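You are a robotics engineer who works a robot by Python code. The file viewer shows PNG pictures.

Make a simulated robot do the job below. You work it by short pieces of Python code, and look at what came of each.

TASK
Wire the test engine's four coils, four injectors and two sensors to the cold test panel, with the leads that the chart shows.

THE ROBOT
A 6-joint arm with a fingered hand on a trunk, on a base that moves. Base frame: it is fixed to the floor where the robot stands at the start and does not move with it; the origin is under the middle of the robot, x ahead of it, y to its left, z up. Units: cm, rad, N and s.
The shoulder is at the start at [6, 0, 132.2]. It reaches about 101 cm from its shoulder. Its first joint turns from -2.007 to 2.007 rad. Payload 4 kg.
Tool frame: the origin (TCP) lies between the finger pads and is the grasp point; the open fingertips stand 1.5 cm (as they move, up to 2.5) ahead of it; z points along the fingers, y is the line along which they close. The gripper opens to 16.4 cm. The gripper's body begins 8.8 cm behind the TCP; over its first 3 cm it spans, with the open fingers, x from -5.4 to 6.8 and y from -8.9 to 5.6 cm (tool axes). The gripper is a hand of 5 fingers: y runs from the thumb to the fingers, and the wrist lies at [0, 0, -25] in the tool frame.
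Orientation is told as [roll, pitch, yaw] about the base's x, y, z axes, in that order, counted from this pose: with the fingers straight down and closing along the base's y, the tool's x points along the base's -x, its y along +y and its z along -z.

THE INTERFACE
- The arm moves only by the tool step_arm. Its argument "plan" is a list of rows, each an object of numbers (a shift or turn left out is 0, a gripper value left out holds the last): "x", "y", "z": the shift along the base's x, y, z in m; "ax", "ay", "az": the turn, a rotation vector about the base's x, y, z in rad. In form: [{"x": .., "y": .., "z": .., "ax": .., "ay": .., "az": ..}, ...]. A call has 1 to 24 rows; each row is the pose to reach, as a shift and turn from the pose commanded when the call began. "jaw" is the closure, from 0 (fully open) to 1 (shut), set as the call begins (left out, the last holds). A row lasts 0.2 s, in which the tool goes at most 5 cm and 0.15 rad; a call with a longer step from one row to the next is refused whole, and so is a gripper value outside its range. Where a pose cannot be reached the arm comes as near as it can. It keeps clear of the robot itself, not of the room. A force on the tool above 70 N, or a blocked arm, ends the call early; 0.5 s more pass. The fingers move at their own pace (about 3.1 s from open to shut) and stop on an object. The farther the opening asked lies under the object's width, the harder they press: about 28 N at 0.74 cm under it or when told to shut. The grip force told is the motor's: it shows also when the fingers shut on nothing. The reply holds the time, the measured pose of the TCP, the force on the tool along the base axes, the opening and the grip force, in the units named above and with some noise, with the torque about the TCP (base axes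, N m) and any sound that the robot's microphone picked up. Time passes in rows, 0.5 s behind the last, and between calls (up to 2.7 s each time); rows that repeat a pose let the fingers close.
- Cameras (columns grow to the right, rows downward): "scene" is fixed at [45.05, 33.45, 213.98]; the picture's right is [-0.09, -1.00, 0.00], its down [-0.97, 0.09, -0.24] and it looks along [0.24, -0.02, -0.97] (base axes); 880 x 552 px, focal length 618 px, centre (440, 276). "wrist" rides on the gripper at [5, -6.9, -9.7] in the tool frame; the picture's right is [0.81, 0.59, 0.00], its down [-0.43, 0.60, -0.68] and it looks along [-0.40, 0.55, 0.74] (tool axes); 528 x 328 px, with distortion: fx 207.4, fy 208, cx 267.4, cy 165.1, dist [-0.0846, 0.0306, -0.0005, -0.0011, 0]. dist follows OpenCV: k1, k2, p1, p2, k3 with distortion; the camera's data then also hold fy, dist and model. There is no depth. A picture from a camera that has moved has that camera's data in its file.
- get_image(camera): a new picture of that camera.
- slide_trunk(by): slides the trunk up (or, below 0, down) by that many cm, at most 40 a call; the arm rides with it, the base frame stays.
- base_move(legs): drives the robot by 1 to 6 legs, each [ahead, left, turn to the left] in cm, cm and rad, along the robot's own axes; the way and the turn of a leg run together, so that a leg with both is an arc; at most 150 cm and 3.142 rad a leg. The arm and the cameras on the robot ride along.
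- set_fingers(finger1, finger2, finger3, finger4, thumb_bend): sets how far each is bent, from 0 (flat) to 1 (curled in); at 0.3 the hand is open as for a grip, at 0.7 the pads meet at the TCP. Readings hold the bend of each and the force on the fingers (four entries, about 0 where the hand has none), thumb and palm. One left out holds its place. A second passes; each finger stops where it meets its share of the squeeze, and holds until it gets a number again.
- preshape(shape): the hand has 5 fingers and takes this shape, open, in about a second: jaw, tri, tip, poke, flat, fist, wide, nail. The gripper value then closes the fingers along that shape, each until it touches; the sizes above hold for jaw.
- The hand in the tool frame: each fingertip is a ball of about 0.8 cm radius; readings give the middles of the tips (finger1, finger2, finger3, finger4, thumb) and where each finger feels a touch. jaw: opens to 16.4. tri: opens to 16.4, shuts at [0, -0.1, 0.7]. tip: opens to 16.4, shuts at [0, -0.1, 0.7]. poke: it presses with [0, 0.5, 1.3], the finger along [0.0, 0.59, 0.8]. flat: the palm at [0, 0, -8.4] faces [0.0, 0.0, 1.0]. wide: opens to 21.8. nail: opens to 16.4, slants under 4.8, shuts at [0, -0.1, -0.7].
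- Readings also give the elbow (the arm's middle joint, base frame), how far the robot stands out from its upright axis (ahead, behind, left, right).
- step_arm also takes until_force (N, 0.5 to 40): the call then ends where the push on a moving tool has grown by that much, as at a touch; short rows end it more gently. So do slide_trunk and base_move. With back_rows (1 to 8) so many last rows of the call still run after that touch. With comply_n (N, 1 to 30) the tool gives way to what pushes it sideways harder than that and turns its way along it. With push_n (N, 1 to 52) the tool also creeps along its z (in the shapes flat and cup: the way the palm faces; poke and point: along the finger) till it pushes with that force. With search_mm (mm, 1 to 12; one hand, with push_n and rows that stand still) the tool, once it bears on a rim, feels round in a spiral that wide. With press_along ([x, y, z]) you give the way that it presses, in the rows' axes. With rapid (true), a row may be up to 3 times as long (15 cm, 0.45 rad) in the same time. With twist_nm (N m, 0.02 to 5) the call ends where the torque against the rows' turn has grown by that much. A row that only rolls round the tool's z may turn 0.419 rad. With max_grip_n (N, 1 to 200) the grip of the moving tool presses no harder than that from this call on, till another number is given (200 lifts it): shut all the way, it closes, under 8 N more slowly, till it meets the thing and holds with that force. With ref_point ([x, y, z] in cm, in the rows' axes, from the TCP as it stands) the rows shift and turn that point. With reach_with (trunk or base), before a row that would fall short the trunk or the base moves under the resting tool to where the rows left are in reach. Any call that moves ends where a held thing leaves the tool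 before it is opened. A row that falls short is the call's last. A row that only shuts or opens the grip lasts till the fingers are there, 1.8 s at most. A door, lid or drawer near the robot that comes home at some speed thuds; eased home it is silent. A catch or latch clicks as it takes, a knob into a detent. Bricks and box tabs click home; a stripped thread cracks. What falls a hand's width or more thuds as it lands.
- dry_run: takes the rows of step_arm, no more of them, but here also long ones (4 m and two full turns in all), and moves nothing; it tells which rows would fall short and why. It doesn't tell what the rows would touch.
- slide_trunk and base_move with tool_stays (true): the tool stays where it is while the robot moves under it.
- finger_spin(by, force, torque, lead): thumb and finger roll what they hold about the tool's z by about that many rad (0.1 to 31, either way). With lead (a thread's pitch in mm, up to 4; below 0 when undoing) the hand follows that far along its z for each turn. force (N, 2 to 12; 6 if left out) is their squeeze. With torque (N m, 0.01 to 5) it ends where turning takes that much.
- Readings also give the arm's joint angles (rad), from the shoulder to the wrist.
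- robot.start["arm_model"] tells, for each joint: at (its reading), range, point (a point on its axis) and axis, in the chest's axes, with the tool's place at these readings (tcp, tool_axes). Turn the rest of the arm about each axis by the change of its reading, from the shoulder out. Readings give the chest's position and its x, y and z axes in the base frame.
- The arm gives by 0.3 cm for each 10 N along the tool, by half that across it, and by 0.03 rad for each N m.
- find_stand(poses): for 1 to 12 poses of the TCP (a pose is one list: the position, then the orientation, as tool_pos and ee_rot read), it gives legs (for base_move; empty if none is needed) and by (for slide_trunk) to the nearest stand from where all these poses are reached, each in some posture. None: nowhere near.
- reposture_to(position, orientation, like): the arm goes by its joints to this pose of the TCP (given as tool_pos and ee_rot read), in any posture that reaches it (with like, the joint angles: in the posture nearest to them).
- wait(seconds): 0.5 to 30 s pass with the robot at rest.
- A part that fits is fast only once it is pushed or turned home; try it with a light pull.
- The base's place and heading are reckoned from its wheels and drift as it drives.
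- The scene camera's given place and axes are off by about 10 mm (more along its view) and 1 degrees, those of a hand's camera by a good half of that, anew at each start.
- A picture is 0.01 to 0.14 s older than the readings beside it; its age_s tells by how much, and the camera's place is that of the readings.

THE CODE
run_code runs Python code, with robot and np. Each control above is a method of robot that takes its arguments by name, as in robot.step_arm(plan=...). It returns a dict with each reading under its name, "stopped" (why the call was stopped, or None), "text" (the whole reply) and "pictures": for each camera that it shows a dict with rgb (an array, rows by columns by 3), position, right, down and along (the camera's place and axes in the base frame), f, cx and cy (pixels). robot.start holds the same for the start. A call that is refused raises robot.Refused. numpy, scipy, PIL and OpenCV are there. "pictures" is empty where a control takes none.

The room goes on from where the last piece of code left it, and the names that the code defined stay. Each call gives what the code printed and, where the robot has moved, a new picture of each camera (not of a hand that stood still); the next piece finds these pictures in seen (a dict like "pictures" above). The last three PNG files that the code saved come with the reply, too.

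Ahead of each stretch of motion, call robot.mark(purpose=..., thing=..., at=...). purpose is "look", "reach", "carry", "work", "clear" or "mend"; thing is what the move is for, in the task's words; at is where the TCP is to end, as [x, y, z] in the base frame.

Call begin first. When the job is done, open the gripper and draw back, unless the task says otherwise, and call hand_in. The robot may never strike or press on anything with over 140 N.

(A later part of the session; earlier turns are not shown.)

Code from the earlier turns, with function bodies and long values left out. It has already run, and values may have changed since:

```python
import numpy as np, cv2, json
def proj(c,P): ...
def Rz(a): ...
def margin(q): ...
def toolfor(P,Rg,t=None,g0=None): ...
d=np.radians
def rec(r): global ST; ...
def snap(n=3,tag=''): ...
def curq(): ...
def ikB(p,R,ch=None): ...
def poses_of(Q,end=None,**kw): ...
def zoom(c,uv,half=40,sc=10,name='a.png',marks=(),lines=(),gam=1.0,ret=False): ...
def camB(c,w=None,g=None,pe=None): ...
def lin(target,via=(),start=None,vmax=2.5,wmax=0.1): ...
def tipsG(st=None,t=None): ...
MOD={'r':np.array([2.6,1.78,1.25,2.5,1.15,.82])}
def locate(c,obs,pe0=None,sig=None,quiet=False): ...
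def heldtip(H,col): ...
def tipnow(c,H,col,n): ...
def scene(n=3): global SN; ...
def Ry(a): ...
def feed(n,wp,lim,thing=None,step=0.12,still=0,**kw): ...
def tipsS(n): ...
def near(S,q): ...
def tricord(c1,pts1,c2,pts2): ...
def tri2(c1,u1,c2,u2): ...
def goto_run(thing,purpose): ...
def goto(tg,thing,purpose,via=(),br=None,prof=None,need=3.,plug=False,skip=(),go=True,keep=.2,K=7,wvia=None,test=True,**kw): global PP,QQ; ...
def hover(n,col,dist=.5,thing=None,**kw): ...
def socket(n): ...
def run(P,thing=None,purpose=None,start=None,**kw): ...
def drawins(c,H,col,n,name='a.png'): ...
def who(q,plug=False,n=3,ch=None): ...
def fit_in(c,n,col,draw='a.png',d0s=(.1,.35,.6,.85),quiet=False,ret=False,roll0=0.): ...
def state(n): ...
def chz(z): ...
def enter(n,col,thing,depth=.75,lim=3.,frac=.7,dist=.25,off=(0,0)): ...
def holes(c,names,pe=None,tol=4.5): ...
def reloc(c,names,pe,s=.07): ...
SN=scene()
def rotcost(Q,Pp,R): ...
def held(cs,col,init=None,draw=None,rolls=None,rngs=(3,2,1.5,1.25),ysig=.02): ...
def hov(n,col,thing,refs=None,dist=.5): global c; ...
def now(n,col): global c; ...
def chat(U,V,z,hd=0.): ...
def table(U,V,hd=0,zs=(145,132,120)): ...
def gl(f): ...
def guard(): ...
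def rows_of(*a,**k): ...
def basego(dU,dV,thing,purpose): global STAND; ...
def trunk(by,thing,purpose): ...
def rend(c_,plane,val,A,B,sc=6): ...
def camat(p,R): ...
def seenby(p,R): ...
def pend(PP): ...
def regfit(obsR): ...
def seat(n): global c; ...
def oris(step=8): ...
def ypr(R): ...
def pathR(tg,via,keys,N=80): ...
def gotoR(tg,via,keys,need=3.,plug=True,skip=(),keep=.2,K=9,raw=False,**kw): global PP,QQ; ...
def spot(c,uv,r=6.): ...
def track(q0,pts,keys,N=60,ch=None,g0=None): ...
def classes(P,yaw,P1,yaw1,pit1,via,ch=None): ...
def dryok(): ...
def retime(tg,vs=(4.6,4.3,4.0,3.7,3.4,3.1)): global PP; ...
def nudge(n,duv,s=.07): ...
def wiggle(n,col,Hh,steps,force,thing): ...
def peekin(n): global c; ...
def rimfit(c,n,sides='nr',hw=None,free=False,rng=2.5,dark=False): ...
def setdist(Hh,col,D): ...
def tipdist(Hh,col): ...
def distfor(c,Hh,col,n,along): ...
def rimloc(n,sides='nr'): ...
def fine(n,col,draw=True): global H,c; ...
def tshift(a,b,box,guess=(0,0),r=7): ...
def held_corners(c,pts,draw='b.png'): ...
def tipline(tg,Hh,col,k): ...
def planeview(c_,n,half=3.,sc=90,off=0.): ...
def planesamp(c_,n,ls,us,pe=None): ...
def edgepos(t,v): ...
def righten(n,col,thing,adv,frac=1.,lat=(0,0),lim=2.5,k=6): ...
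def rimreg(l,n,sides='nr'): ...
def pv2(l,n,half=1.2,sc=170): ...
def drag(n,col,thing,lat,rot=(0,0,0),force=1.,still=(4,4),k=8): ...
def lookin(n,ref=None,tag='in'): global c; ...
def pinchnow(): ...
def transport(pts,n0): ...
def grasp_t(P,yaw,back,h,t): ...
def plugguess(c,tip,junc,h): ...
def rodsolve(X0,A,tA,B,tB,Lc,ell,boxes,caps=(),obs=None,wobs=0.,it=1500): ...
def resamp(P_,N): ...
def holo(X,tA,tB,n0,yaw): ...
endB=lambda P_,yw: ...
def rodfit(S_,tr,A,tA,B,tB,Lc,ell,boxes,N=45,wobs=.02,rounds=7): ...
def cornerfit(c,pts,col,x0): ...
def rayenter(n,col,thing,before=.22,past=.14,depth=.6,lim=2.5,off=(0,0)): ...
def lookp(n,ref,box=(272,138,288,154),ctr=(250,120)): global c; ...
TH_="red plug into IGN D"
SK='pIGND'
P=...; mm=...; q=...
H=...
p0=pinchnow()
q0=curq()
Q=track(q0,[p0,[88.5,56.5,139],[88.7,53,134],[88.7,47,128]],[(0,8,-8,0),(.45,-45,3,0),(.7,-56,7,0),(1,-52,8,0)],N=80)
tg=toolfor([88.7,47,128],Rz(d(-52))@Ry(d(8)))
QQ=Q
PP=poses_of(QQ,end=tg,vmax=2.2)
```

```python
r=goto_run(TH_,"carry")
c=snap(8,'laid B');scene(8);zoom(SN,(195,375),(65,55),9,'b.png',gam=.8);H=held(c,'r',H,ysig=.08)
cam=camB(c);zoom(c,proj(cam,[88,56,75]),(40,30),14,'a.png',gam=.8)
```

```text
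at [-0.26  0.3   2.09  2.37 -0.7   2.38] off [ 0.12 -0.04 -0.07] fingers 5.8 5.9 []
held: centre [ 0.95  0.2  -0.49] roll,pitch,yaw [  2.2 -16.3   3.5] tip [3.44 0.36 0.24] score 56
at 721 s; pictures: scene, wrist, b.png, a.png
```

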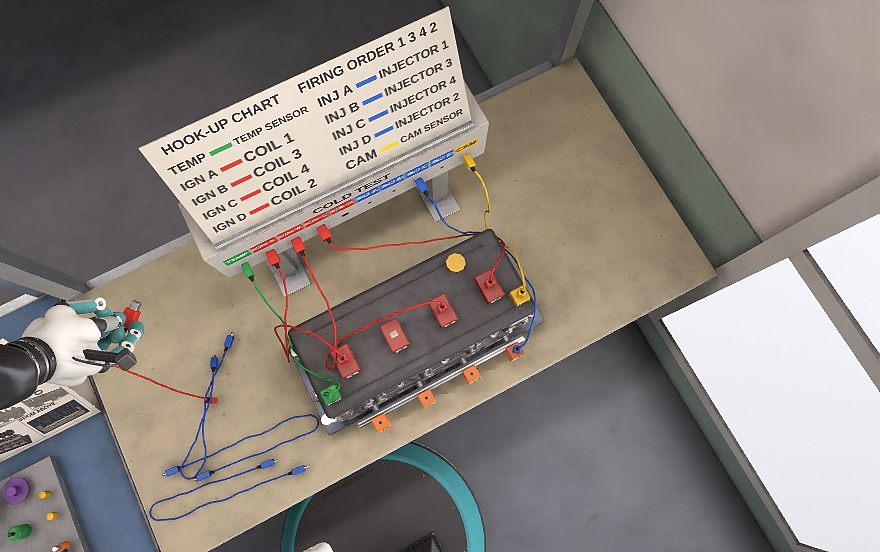

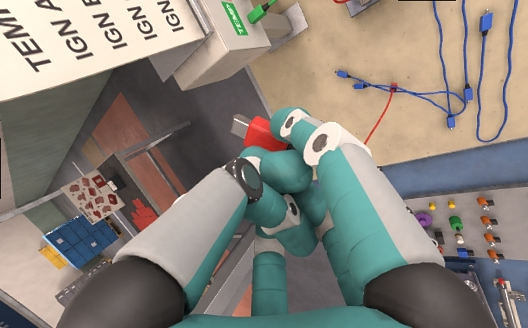

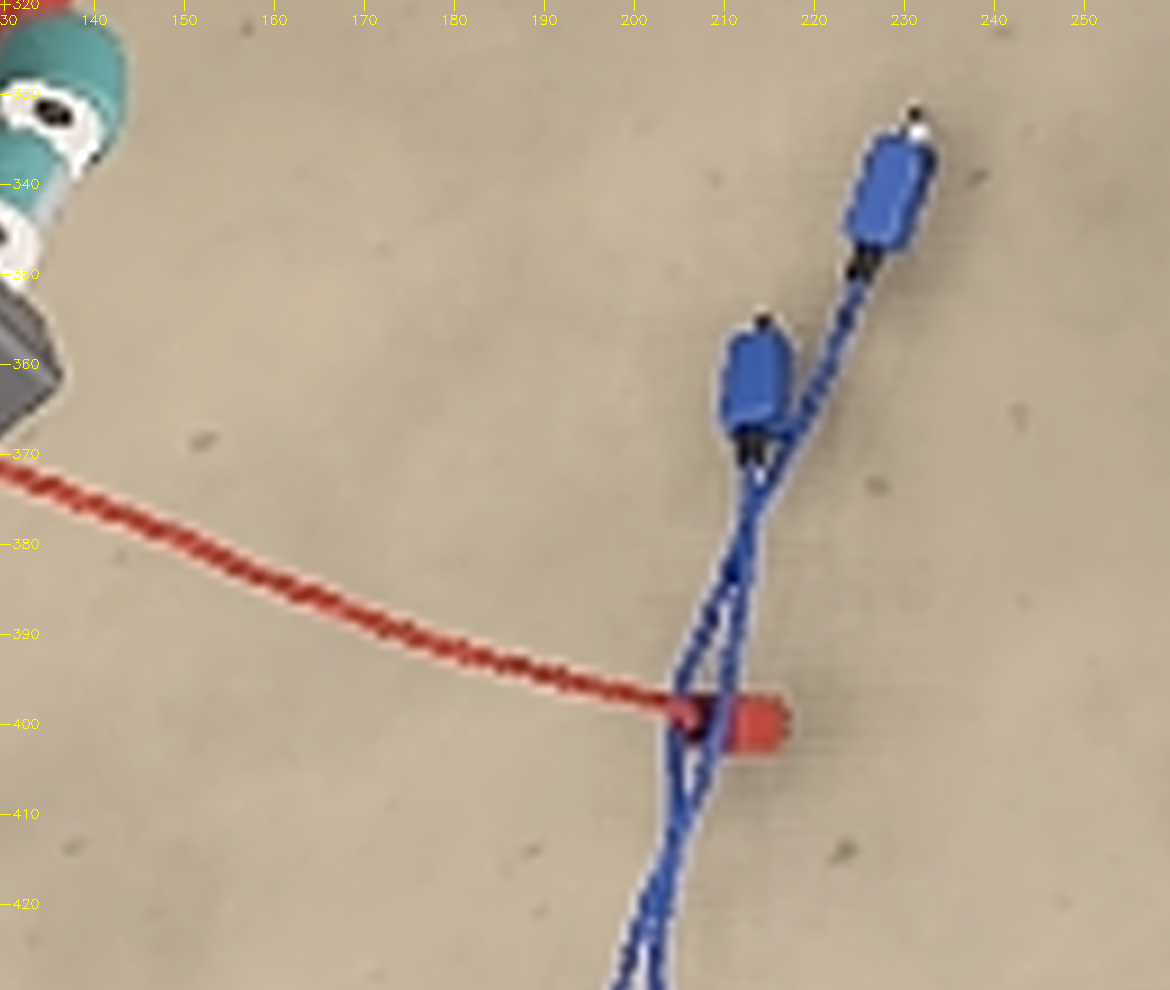

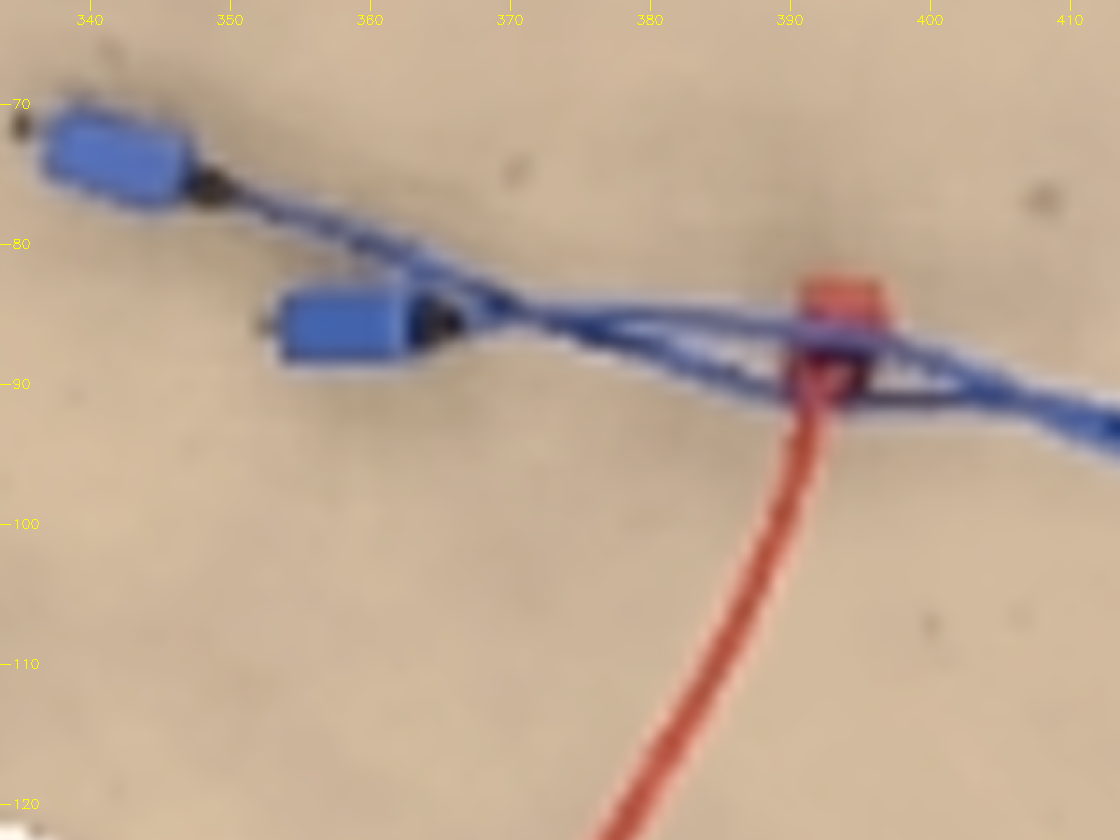

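```python
c=snap(14,'laid B');scene(14);cam=camB(c)
for nm,w,s in [('red body front',(393.7,82.5),(217,400)),('boot top',(392,90),(205,399)),('blue1',(358,86),(213.5,361.5)),('blue1 boot',(366,85.5),(213,370.5)),('blue2',(342,74),(228.5,341)),('blue2 boot',(350,76),(225,350.5))]:
    P_,e=tri2(cam,w,SN,s);print(nm,P_.round(1),round(e,2))
print('X');tricord(cam,[(378,85),(386,85.5),(393,86.5),(399,88)],SN,[(212.7,378),(211.5,390),(210,400),(208,408),(205,414)])
print('Y');tricord(cam,[(380,88),(386,90),(391,91),(398,91)],SN,[(212,380),(208,388),(204.7,396),(204.5,404),(205,412)])
print('red');tricord(cam,[(391,94),(388,104),(383,113),(377,123),(368,140)],SN,[(204,398.5),(190,394),(175,390),(160,384),(145,377),(130,371),(120,366)])
zoom(SN,(190,455),(40,36),13,'b.png',gam=.8);zoom(c,(440,100),(48,40),11,'a.png',gam=.8)
```

```text
red body front [82.9 55.2 74.7] 0.31
boot top [83.5 56.2 78.7] 0.48
blue1 [91.  52.2 75.9] 0.37
blue1 boot [89.  52.9 76.7] 0.4
blue2 [93.8 47.5 75.7] 0.34
blue2 boot [91.9 48.8 76.5] 0.32
X
(378, 85) [86.3 53.6 78.3] 0.0 0.3
(386, 85.5) [84.6 54.4 78.5] 0.0 1.0
(393, 86.5) [83.3 55.3 78.3] 0.01 1.7
(399, 88) [82.2 56.3 77.8] 0.0 2.5
Y
(380, 88) [86.2 54.6 77.5] 0.01 0.5
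(386, 90) [84.9 55.5 78.5] 0.02 1.4
(391, 91) [83.9 56.  79.4] 0.01 2.0
(398, 91) [82.5 56.5 79.5] 0.01 2.9
red
(391, 94) [84.3 57.5 75.6] 0.04 0.0
(388, 104) [85.  57.2 85.9] 0.01 1.3
(383, 113) [86.6 59.1 85. ] 0.01 1.9
(377, 123) [88.2 60.2 87.7] 0.01 2.8
(368, 140) [ 88.7  58.7 100.7] 0.02 4.4
at 721 s; pictures: b.png, a.png
```

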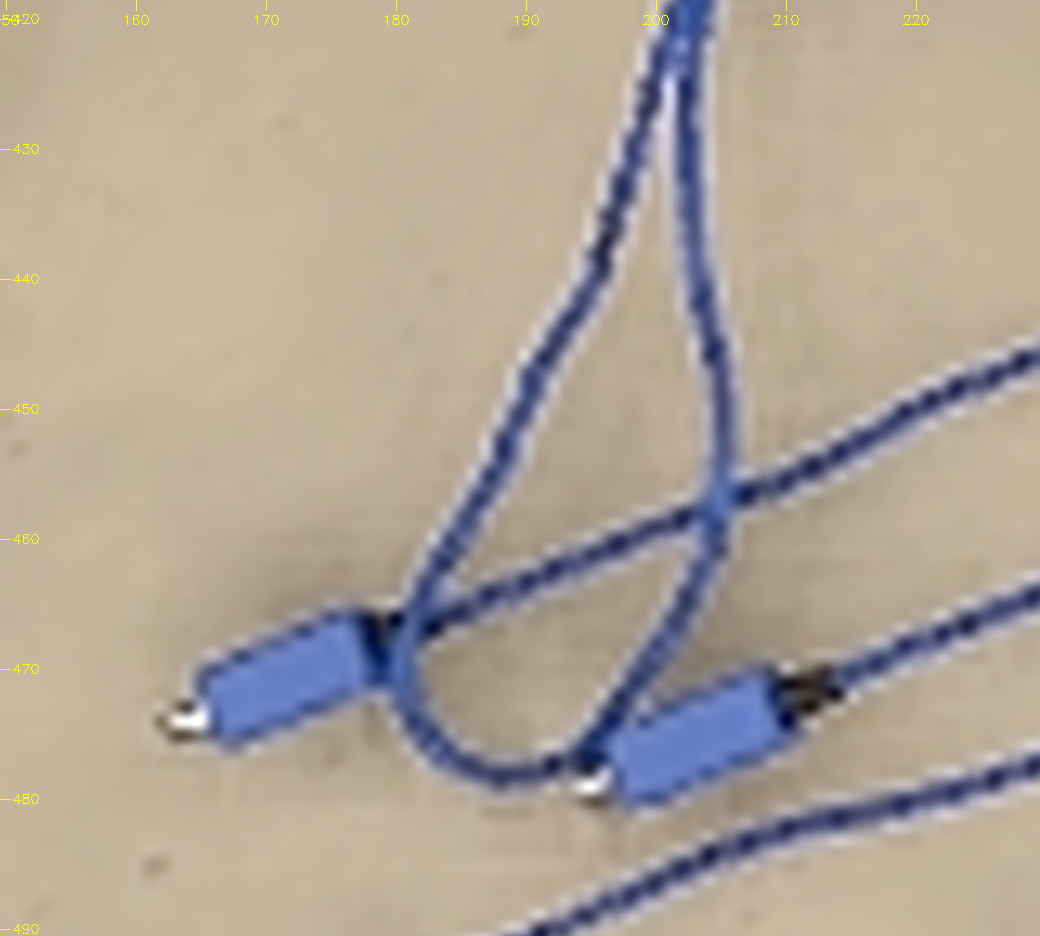

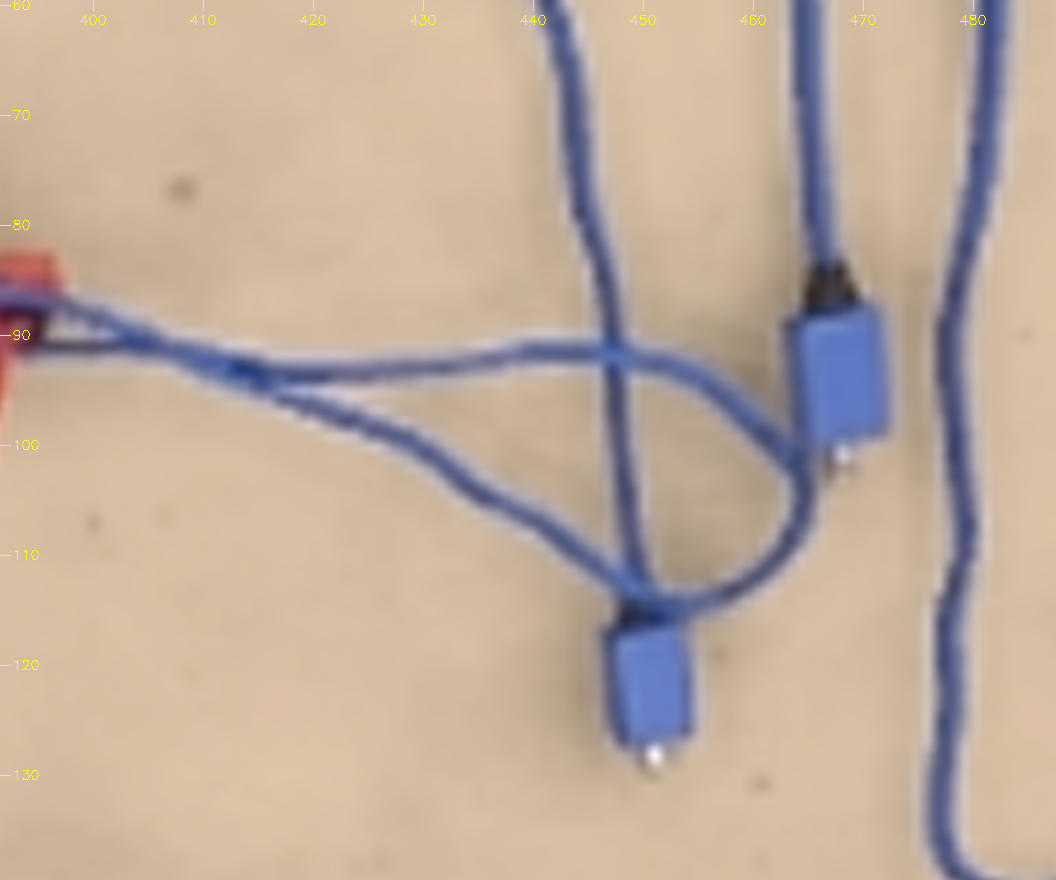

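```python
def preH(n,col,dist=3.,pitch=0.):
    S_,Rs=socket(n);t,Rp=heldtip(H,col);R=Rs@Ry(d(pitch))@Rp.T;return S_-Rs[:,0]*dist-R@t,R
G0=np.array(tipsG()[0])
for pit in (0,-4):
  for dist in (3,-.65):
    S=ikB(*preH(SK,'r',dist,pit));print(pit,dist,[(q.round(2).tolist(),round(margin(q),2)) for q in S],who(S[0],n=3))
p0=pinchnow();tg=preH(SK,'r',3.,-2)
goto(tg,TH_,"carry",via=[[88.7,33,125],[89.2,20,117],[90.3,12.5,109]],br=0,plug=True,test=False,vmax=3.8)
print(retime(tg,vs=(3.8,3.6,3.4,3.2,3.0)))
```

```text
0 3 [([0.64, 0.93, 1.67, 0.65, 0.26, 2.59], 0.41), ([0.64, 0.93, 1.67, -2.49, -0.26, -0.55], 0.37)] [(1.4, 'R1', 4), (4.1, 'panel', 15), (5.9, 'chart0', 15)]
0 -0.65 [([0.6, 0.98, 1.55, 0.5, 0.3, 2.78], 0.22), ([0.6, 0.98, 1.55, -2.64, -0.3, -0.36], 0.22)] [(0.5, 'panel', 15), (1.8, 'R1', 5), (2.3, 'chart0', 16)]
-4 3 [([0.66, 0.93, 1.71, 1.07, 0.23, 2.16], 0.84), ([0.66, 0.93, 1.71, -2.07, -0.23, -0.98], 0.79)] [(1.2, 'R1', 4), (4.6, 'panel', 15), (5.9, 'C3', 6)]
-4 -0.65 [([0.62, 0.98, 1.6, 0.84, 0.25, 2.43], 0.57), ([0.62, 0.98, 1.6, -2.3, -0.25, -0.71], 0.56)] [(0.9, 'panel', 15), (1.5, 'R1', 5), (2.9, 'chart0', 16)]
min clear 1.29 at 80 (sphere 4), margin 0.15, min|j6| 0.00, rows 12
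[88, 47, 128]:14.9 [89, 41, 127]:12.1 [89, 36, 125]:10.9 [89, 30, 123]:9.8 [89, 25, 120]:7.5 [89, 20, 117]:5.5 [90, 16, 114]:4.4 [91, 13, 110]:2.6 [91, 11, 106]:1.3
[-0.26  0.3   2.09  2.37 -0.7   2.38] -> [0.65 0.93 1.69 0.85 0.24 2.39] turn [1.13, 0.85]
3.8 13 min|j6| at rows 0.00 every row is in reach
3.6 14 min|j6| at rows 0.02 every row is in reach
3.4 15 min|j6| at rows 0.04 every row is in reach
True
at 721 s; pictures: scene, wrist
```

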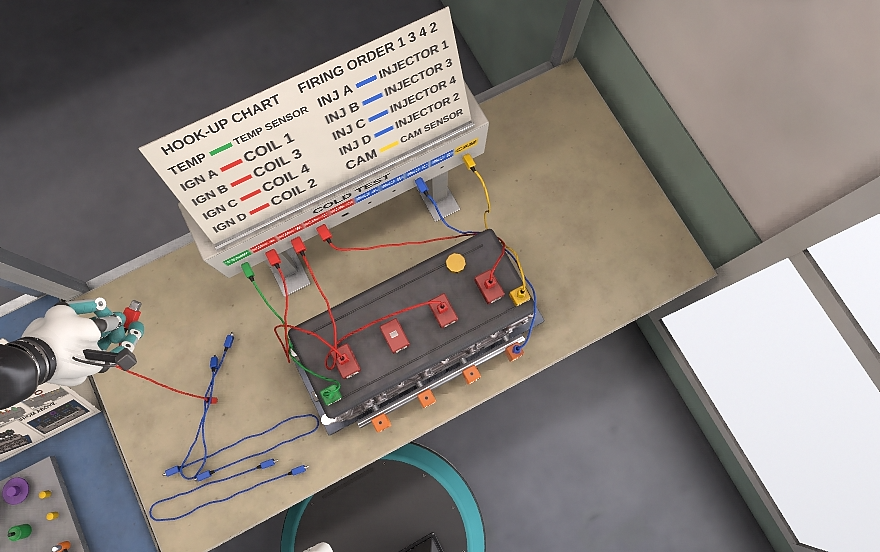

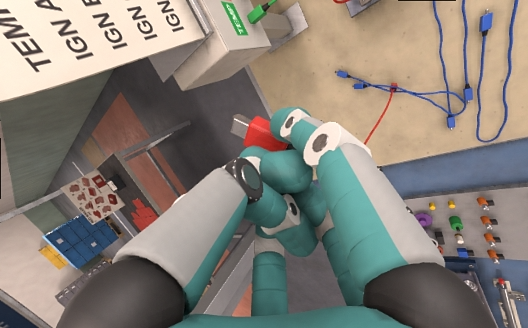

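```python
r=goto_run(TH_,"carry")
c=snap(5,'pre '+SK);H=held(c,'r',H,draw='b.png',ysig=.1)
ob_=holes(c,['pIGND','pINJA','pINJB'],tol=6)
if ob_: locate(c,ob_)
else: c['pe']=np.zeros(6)
tipnow(c,H,'r',SK);drawins(c,H,'r',SK);print(tipdist(H,'r'))
```

```text
at [0.65 0.92 1.7  0.85 0.24 2.4 ] off [0.01 0.15 0.03] fingers 5.8 5.8 []
held: centre [ 0.92  0.2  -0.36] roll,pitch,yaw [ -0.1 -16.3  -0.3] tip [3.41 0.19 0.37] score 58
pIGND [199.  105.1] pred [199.4 105.1] area 115 
pINJA [206.5  24.8] pred [206.9  24.4] area 62 
pose error [-0.05 -0.04  0.03] [-0.04 -0.    0.05] res [ 0.1  0.  -0.1 -0. ]
tip in socket frame (along,left,up) [-3.04 -0.07  0.24] roll,pitch,yaw [-2.5 -2.  -4. ]
14.814104009565193
at 725 s; pictures: scene, wrist, b.png, a.png
```

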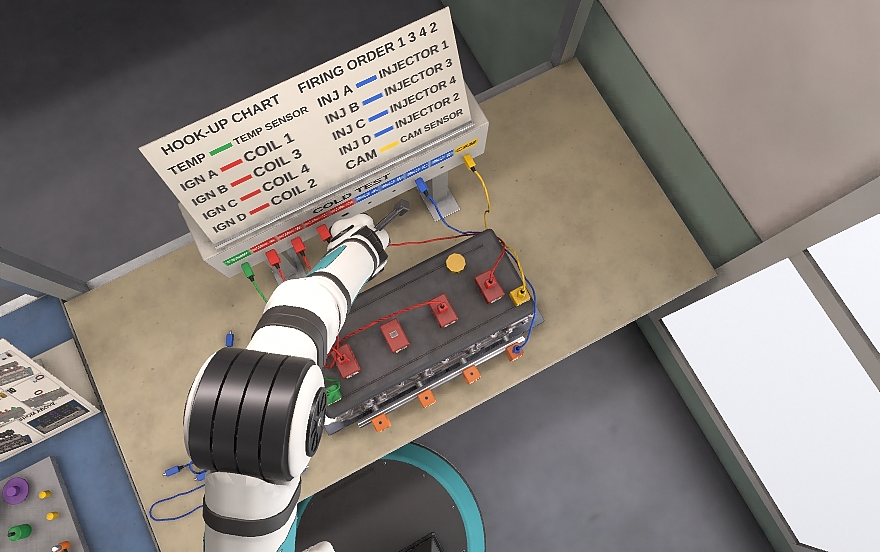

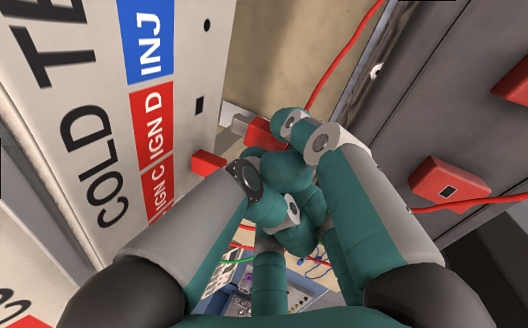

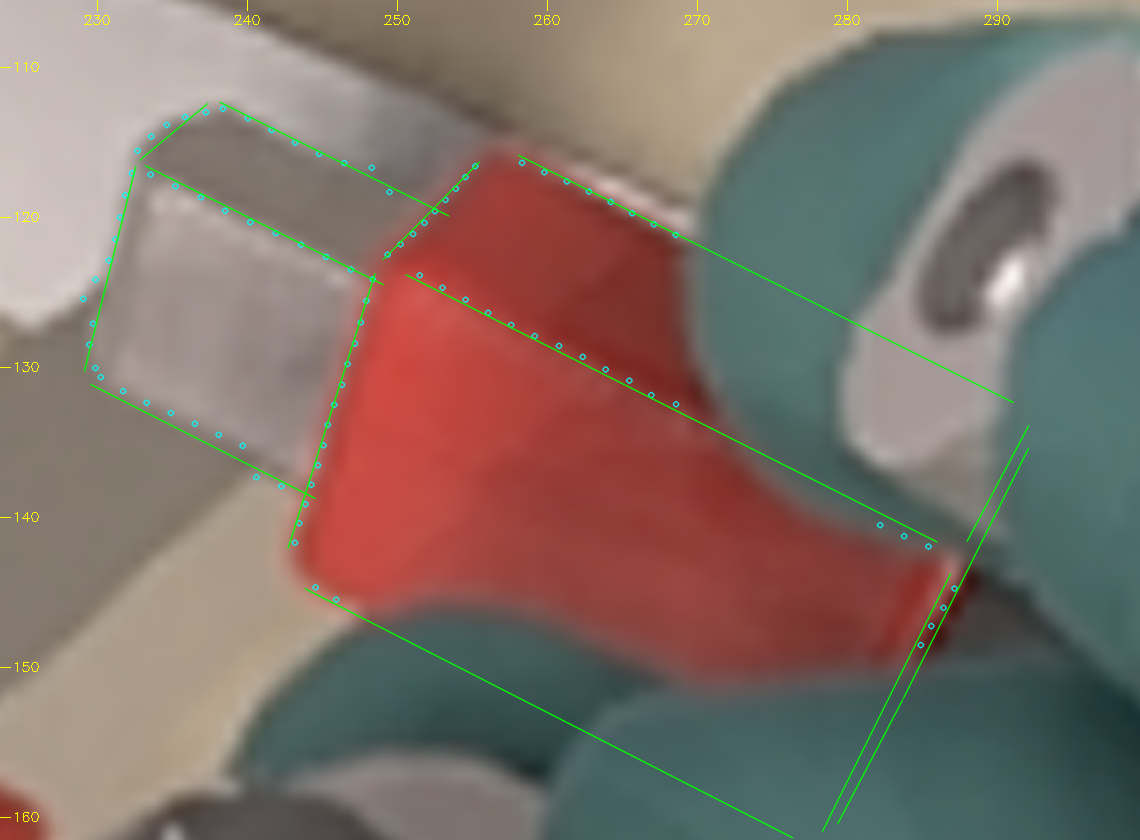

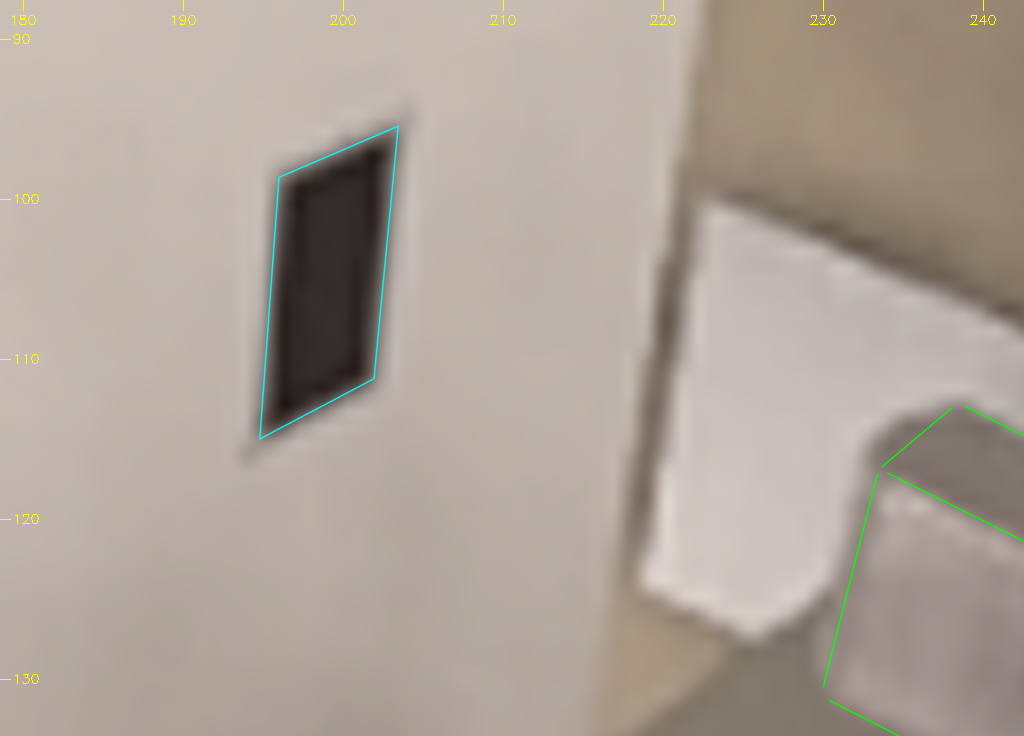

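```python
RP=socket(SK)[1]@Ry(d(-2))
hover(SK,'r',dist=.5,thing=TH_,Rs=RP);pe=c['pe'].copy();c=snap(6,'hover '+SK);reloc(c,['pINJA'],pe)
H=held(c,'r',H,draw='b.png',ysig=.1,rngs=(1.5,1.25,1.));print(tipdist(H,'r'));tipnow(c,H,'r',SK);drawins(c,H,'r',SK);print(ST['finger forces'])
```

```text
pINJA [245.  39.] pred [244.7  39.7] area 49 
held: centre [ 0.97  0.2  -0.46] roll,pitch,yaw [ -1.2 -17.7  -1.4] tip [3.45 0.14 0.33] score 60
14.855246339096055
tip in socket frame (along,left,up) [-0.6  -0.03 -0.05] roll,pitch,yaw [-1.5 -3.3 -1.2]
[5.8, 0.0, 5.9, 0.0, 0.0, 0.0]
at 727 s; pictures: scene, wrist, b.png, a.png
```

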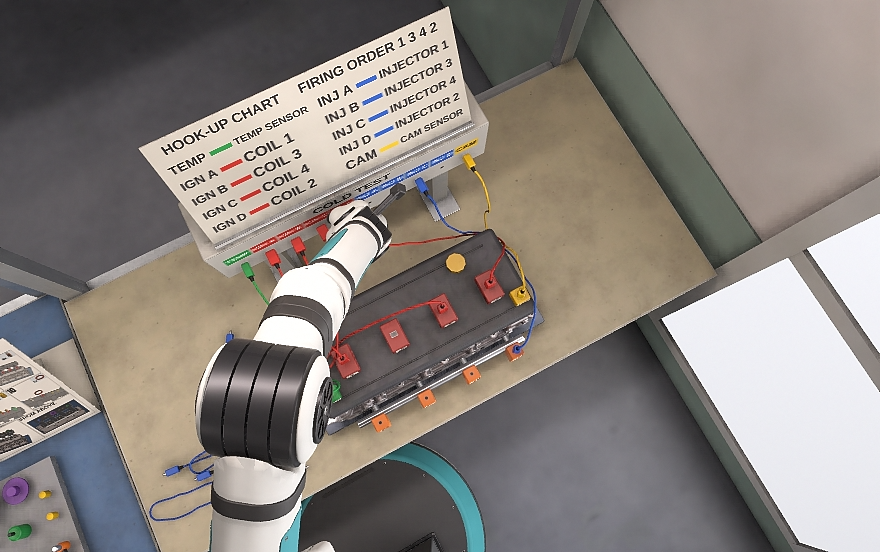

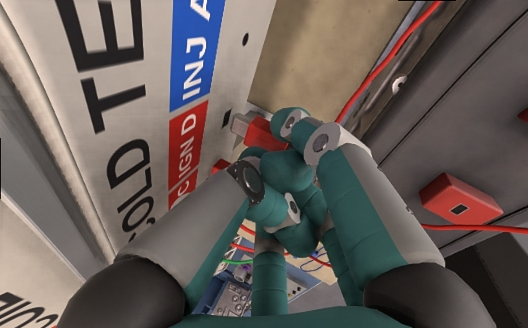

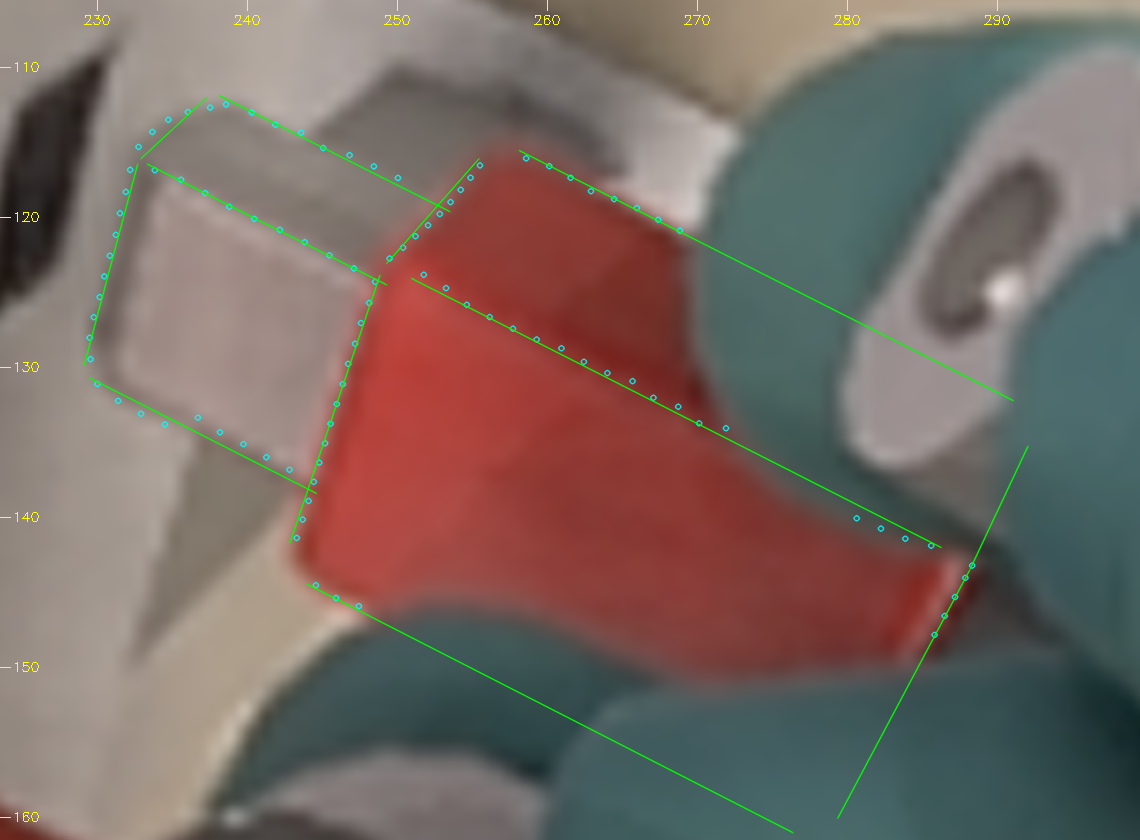

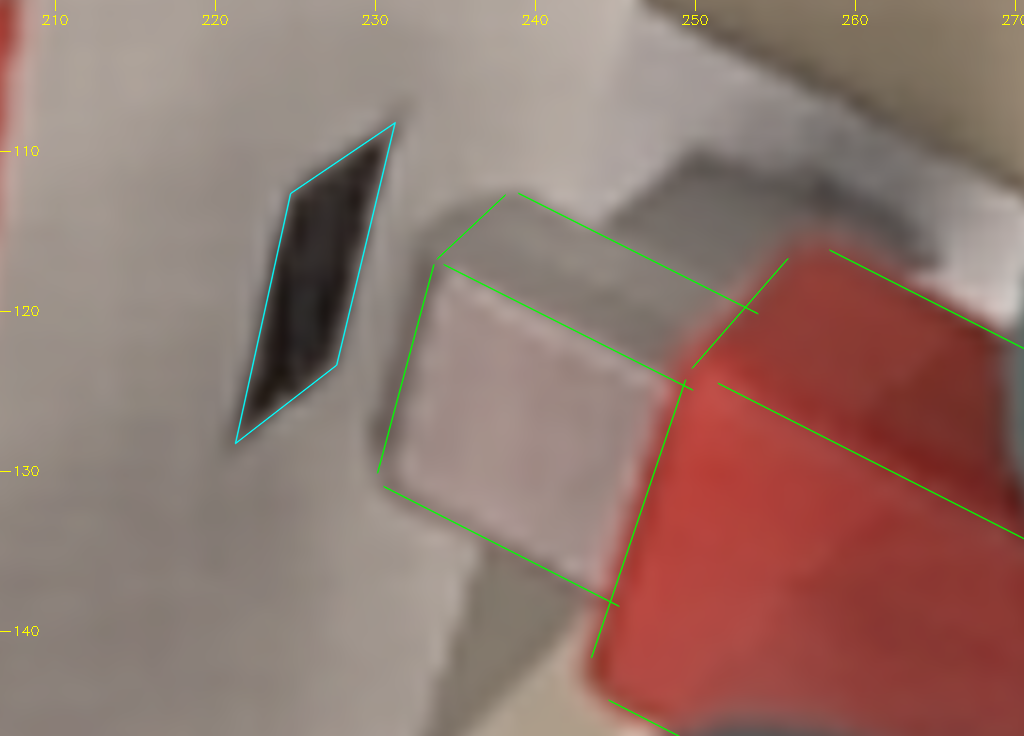

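```python
cfree=c;enter(SK,'r',TH_,depth=.5,lim=2.2,frac=.5)
lookp(SK,cfree,box=(276,138,292,152),ctr=(242,124))
```

```text
to target [ 0.26 -0.04  0.05] force [ 0.   0.5 -0.1] fingers [5.4, 5.6] stopped in row 7: the force on the tool 
tip in socket frame (along,left,up) [ 0.05  0.01 -0.01] roll,pitch,yaw [-0.6 -1.5 -0.6]
tail shift (array([0.83, 0.17]), 0.96)
at 730 s; pictures: scene, wrist, a.png
```

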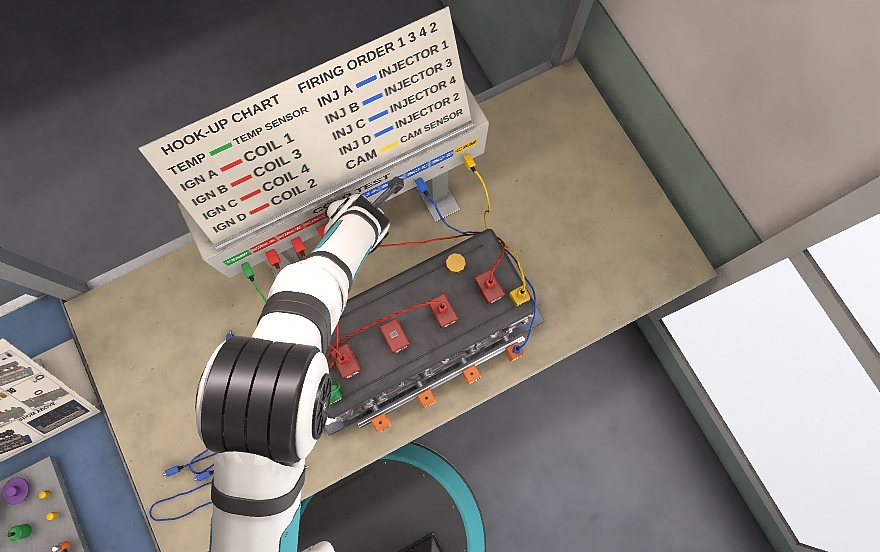

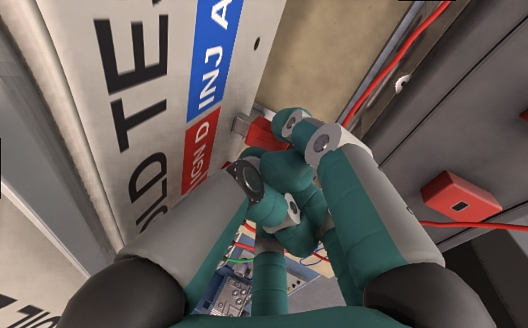

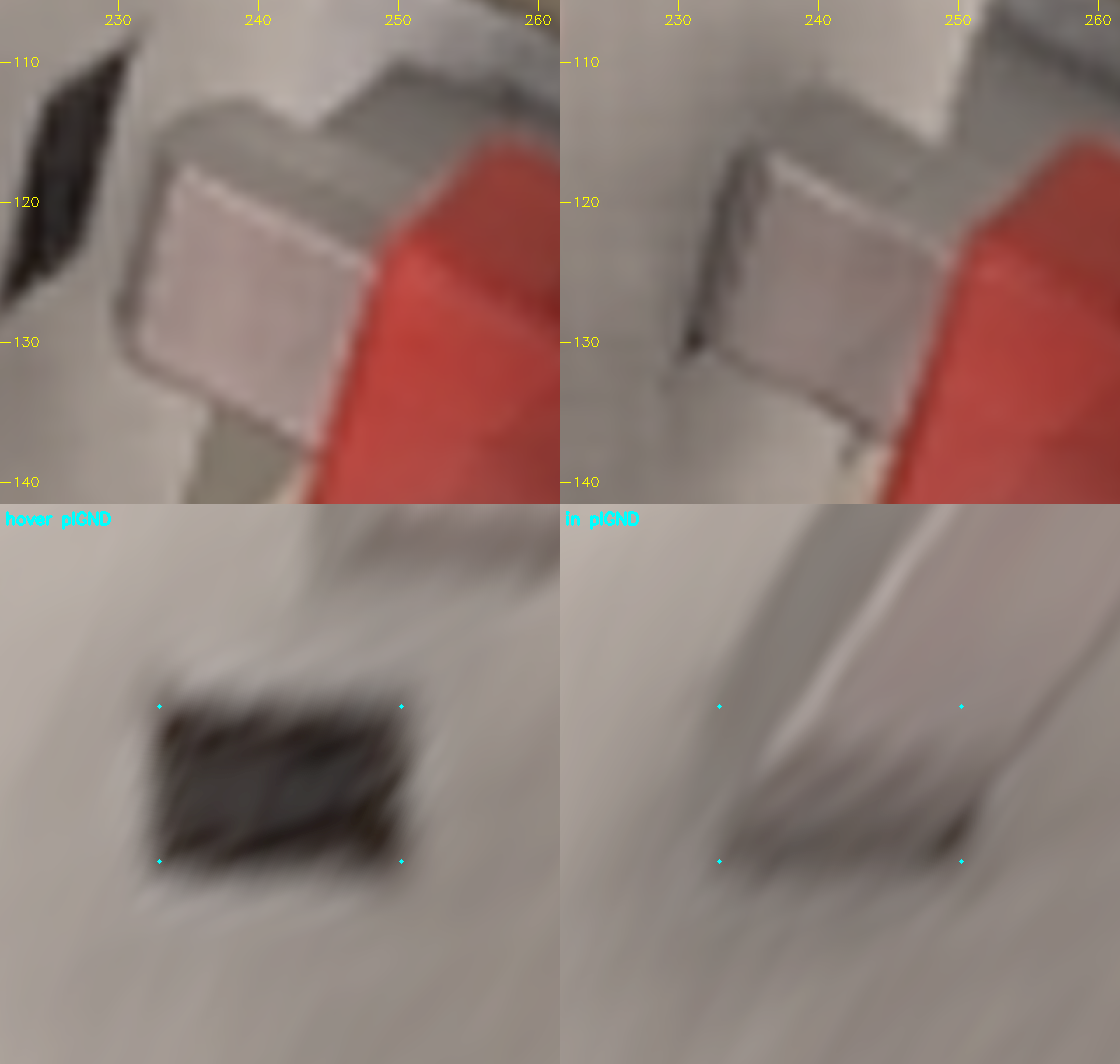

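```python
import inspect
r=drag(SK,'r',TH_,(.15,.35),force=1.,still=(2,3),k=6)
lookp(SK,cfree,box=(276,138,292,152),ctr=(242,124))
print(ST['finger forces'])
```

```text
tip moved [0.3  0.16 0.42] force [-0.7  0.6  0.2] fingers [5.7, 5.8] ['mean force: [-0.43, 0.18, -0.18]']
tip in socket frame (along,left,up) [0.32 0.16 0.4 ] roll,pitch,yaw [-0.6 -1.5 -0.7]
tail shift (array([1.83, 0.5 ]), 0.86)
[5.7, 0.0, 5.8, 0.0, 0.0, 0.0]
at 735 s; pictures: scene, wrist, a.png
```

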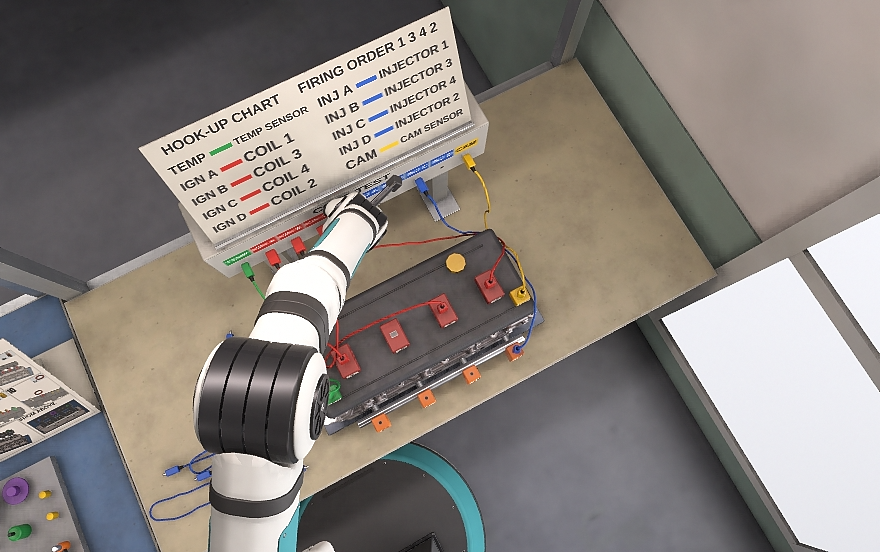

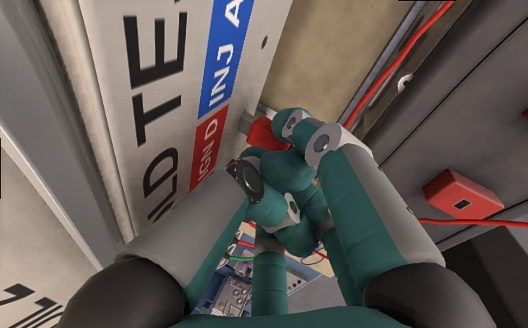

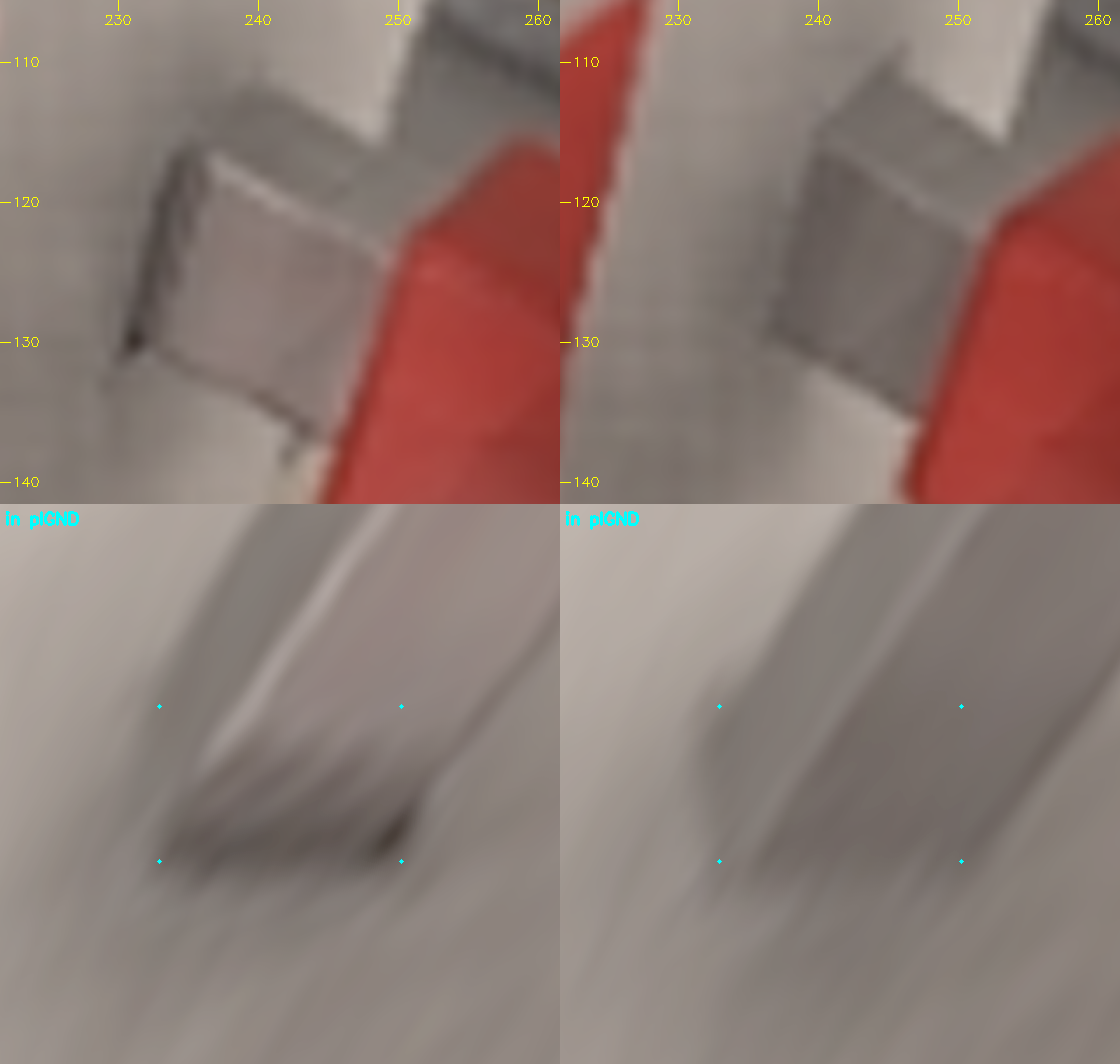

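```python
x=fit_in(c,SK,'r',d0s=(0.,.1,.25,.4));state(SK);print(MOD['r'])
print(tipsS(SK))
```

```text
in pIGND depth 0.16 roll,pitch,yaw [ 1.6  6.3 -1.6] off [0.02 0.02] pinch on plug [-0.76 -0.13  0.62] score 37
touch [[-3.1, -1.04, 1.04], [-3.11, 0.88, 0.99]] hand centre [-3.04 -0.27  1.01]
[2.77 1.81 1.38 2.6  1.21 0.77]
tips f1,f3,f2 (along,left,up) [[-3.07, -1.46, 1.0], [-3.16, 1.46, 1.0], [-2.33, -0.13, 3.73]]
[[-3.07 -1.46  1.  ]
 [-3.16  1.46  1.  ]
 [-2.33 -0.13  3.73]]
at 735 s; pictures: a.png
```

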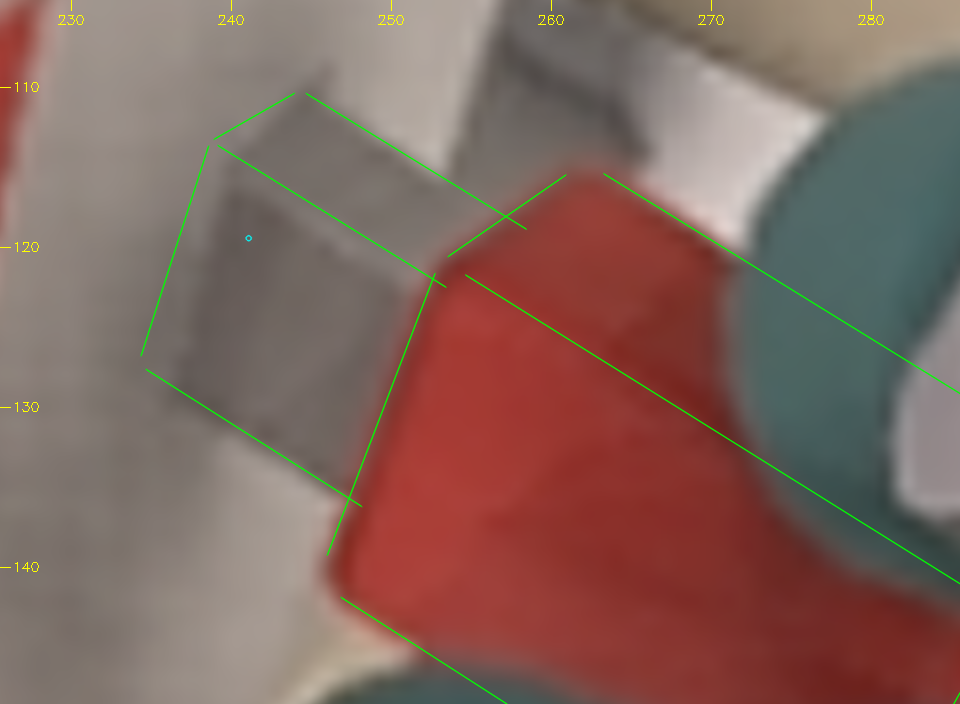

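```python
r=feed(SK,[(.25,-.1,-.2),(.75,-.13,-.3)],5.5,TH_)
print(ST['finger forces'])
lookp(SK,cfree,box=(276,138,292,152),ctr=(242,124))
x=fit_in(c,SK,'r',draw='b.png',d0s=(.2,.4,.6,.8));state(SK)
```

```text
moved [ 0.4  -0.07 -0.37] force [-2.7 -0.3  1. ] fingers 5.8 6.3 ['stopped in row 8: the force on the tool changed by as much as was asked; the commanded pos']
[5.8, 0.0, 6.3, 0.0, 0.0, 0.0]
tip in socket frame (along,left,up) [0.7  0.08 0.07] roll,pitch,yaw [-0.6 -1.4 -0.6]
tail shift (array([3.67, 0.83]), 0.91)
in pIGND depth 0.40 roll,pitch,yaw [1.4 1.7 1.1] off [0.01 0.01] pinch on plug [-0.65 -0.08  0.5 ] score 35
touch [[-2.84, -1.12, 0.65], [-2.84, 0.82, 0.49]] hand centre [-2.66 -0.35  0.69]
at 737 s; pictures: scene, wrist, a.png, b.png
```

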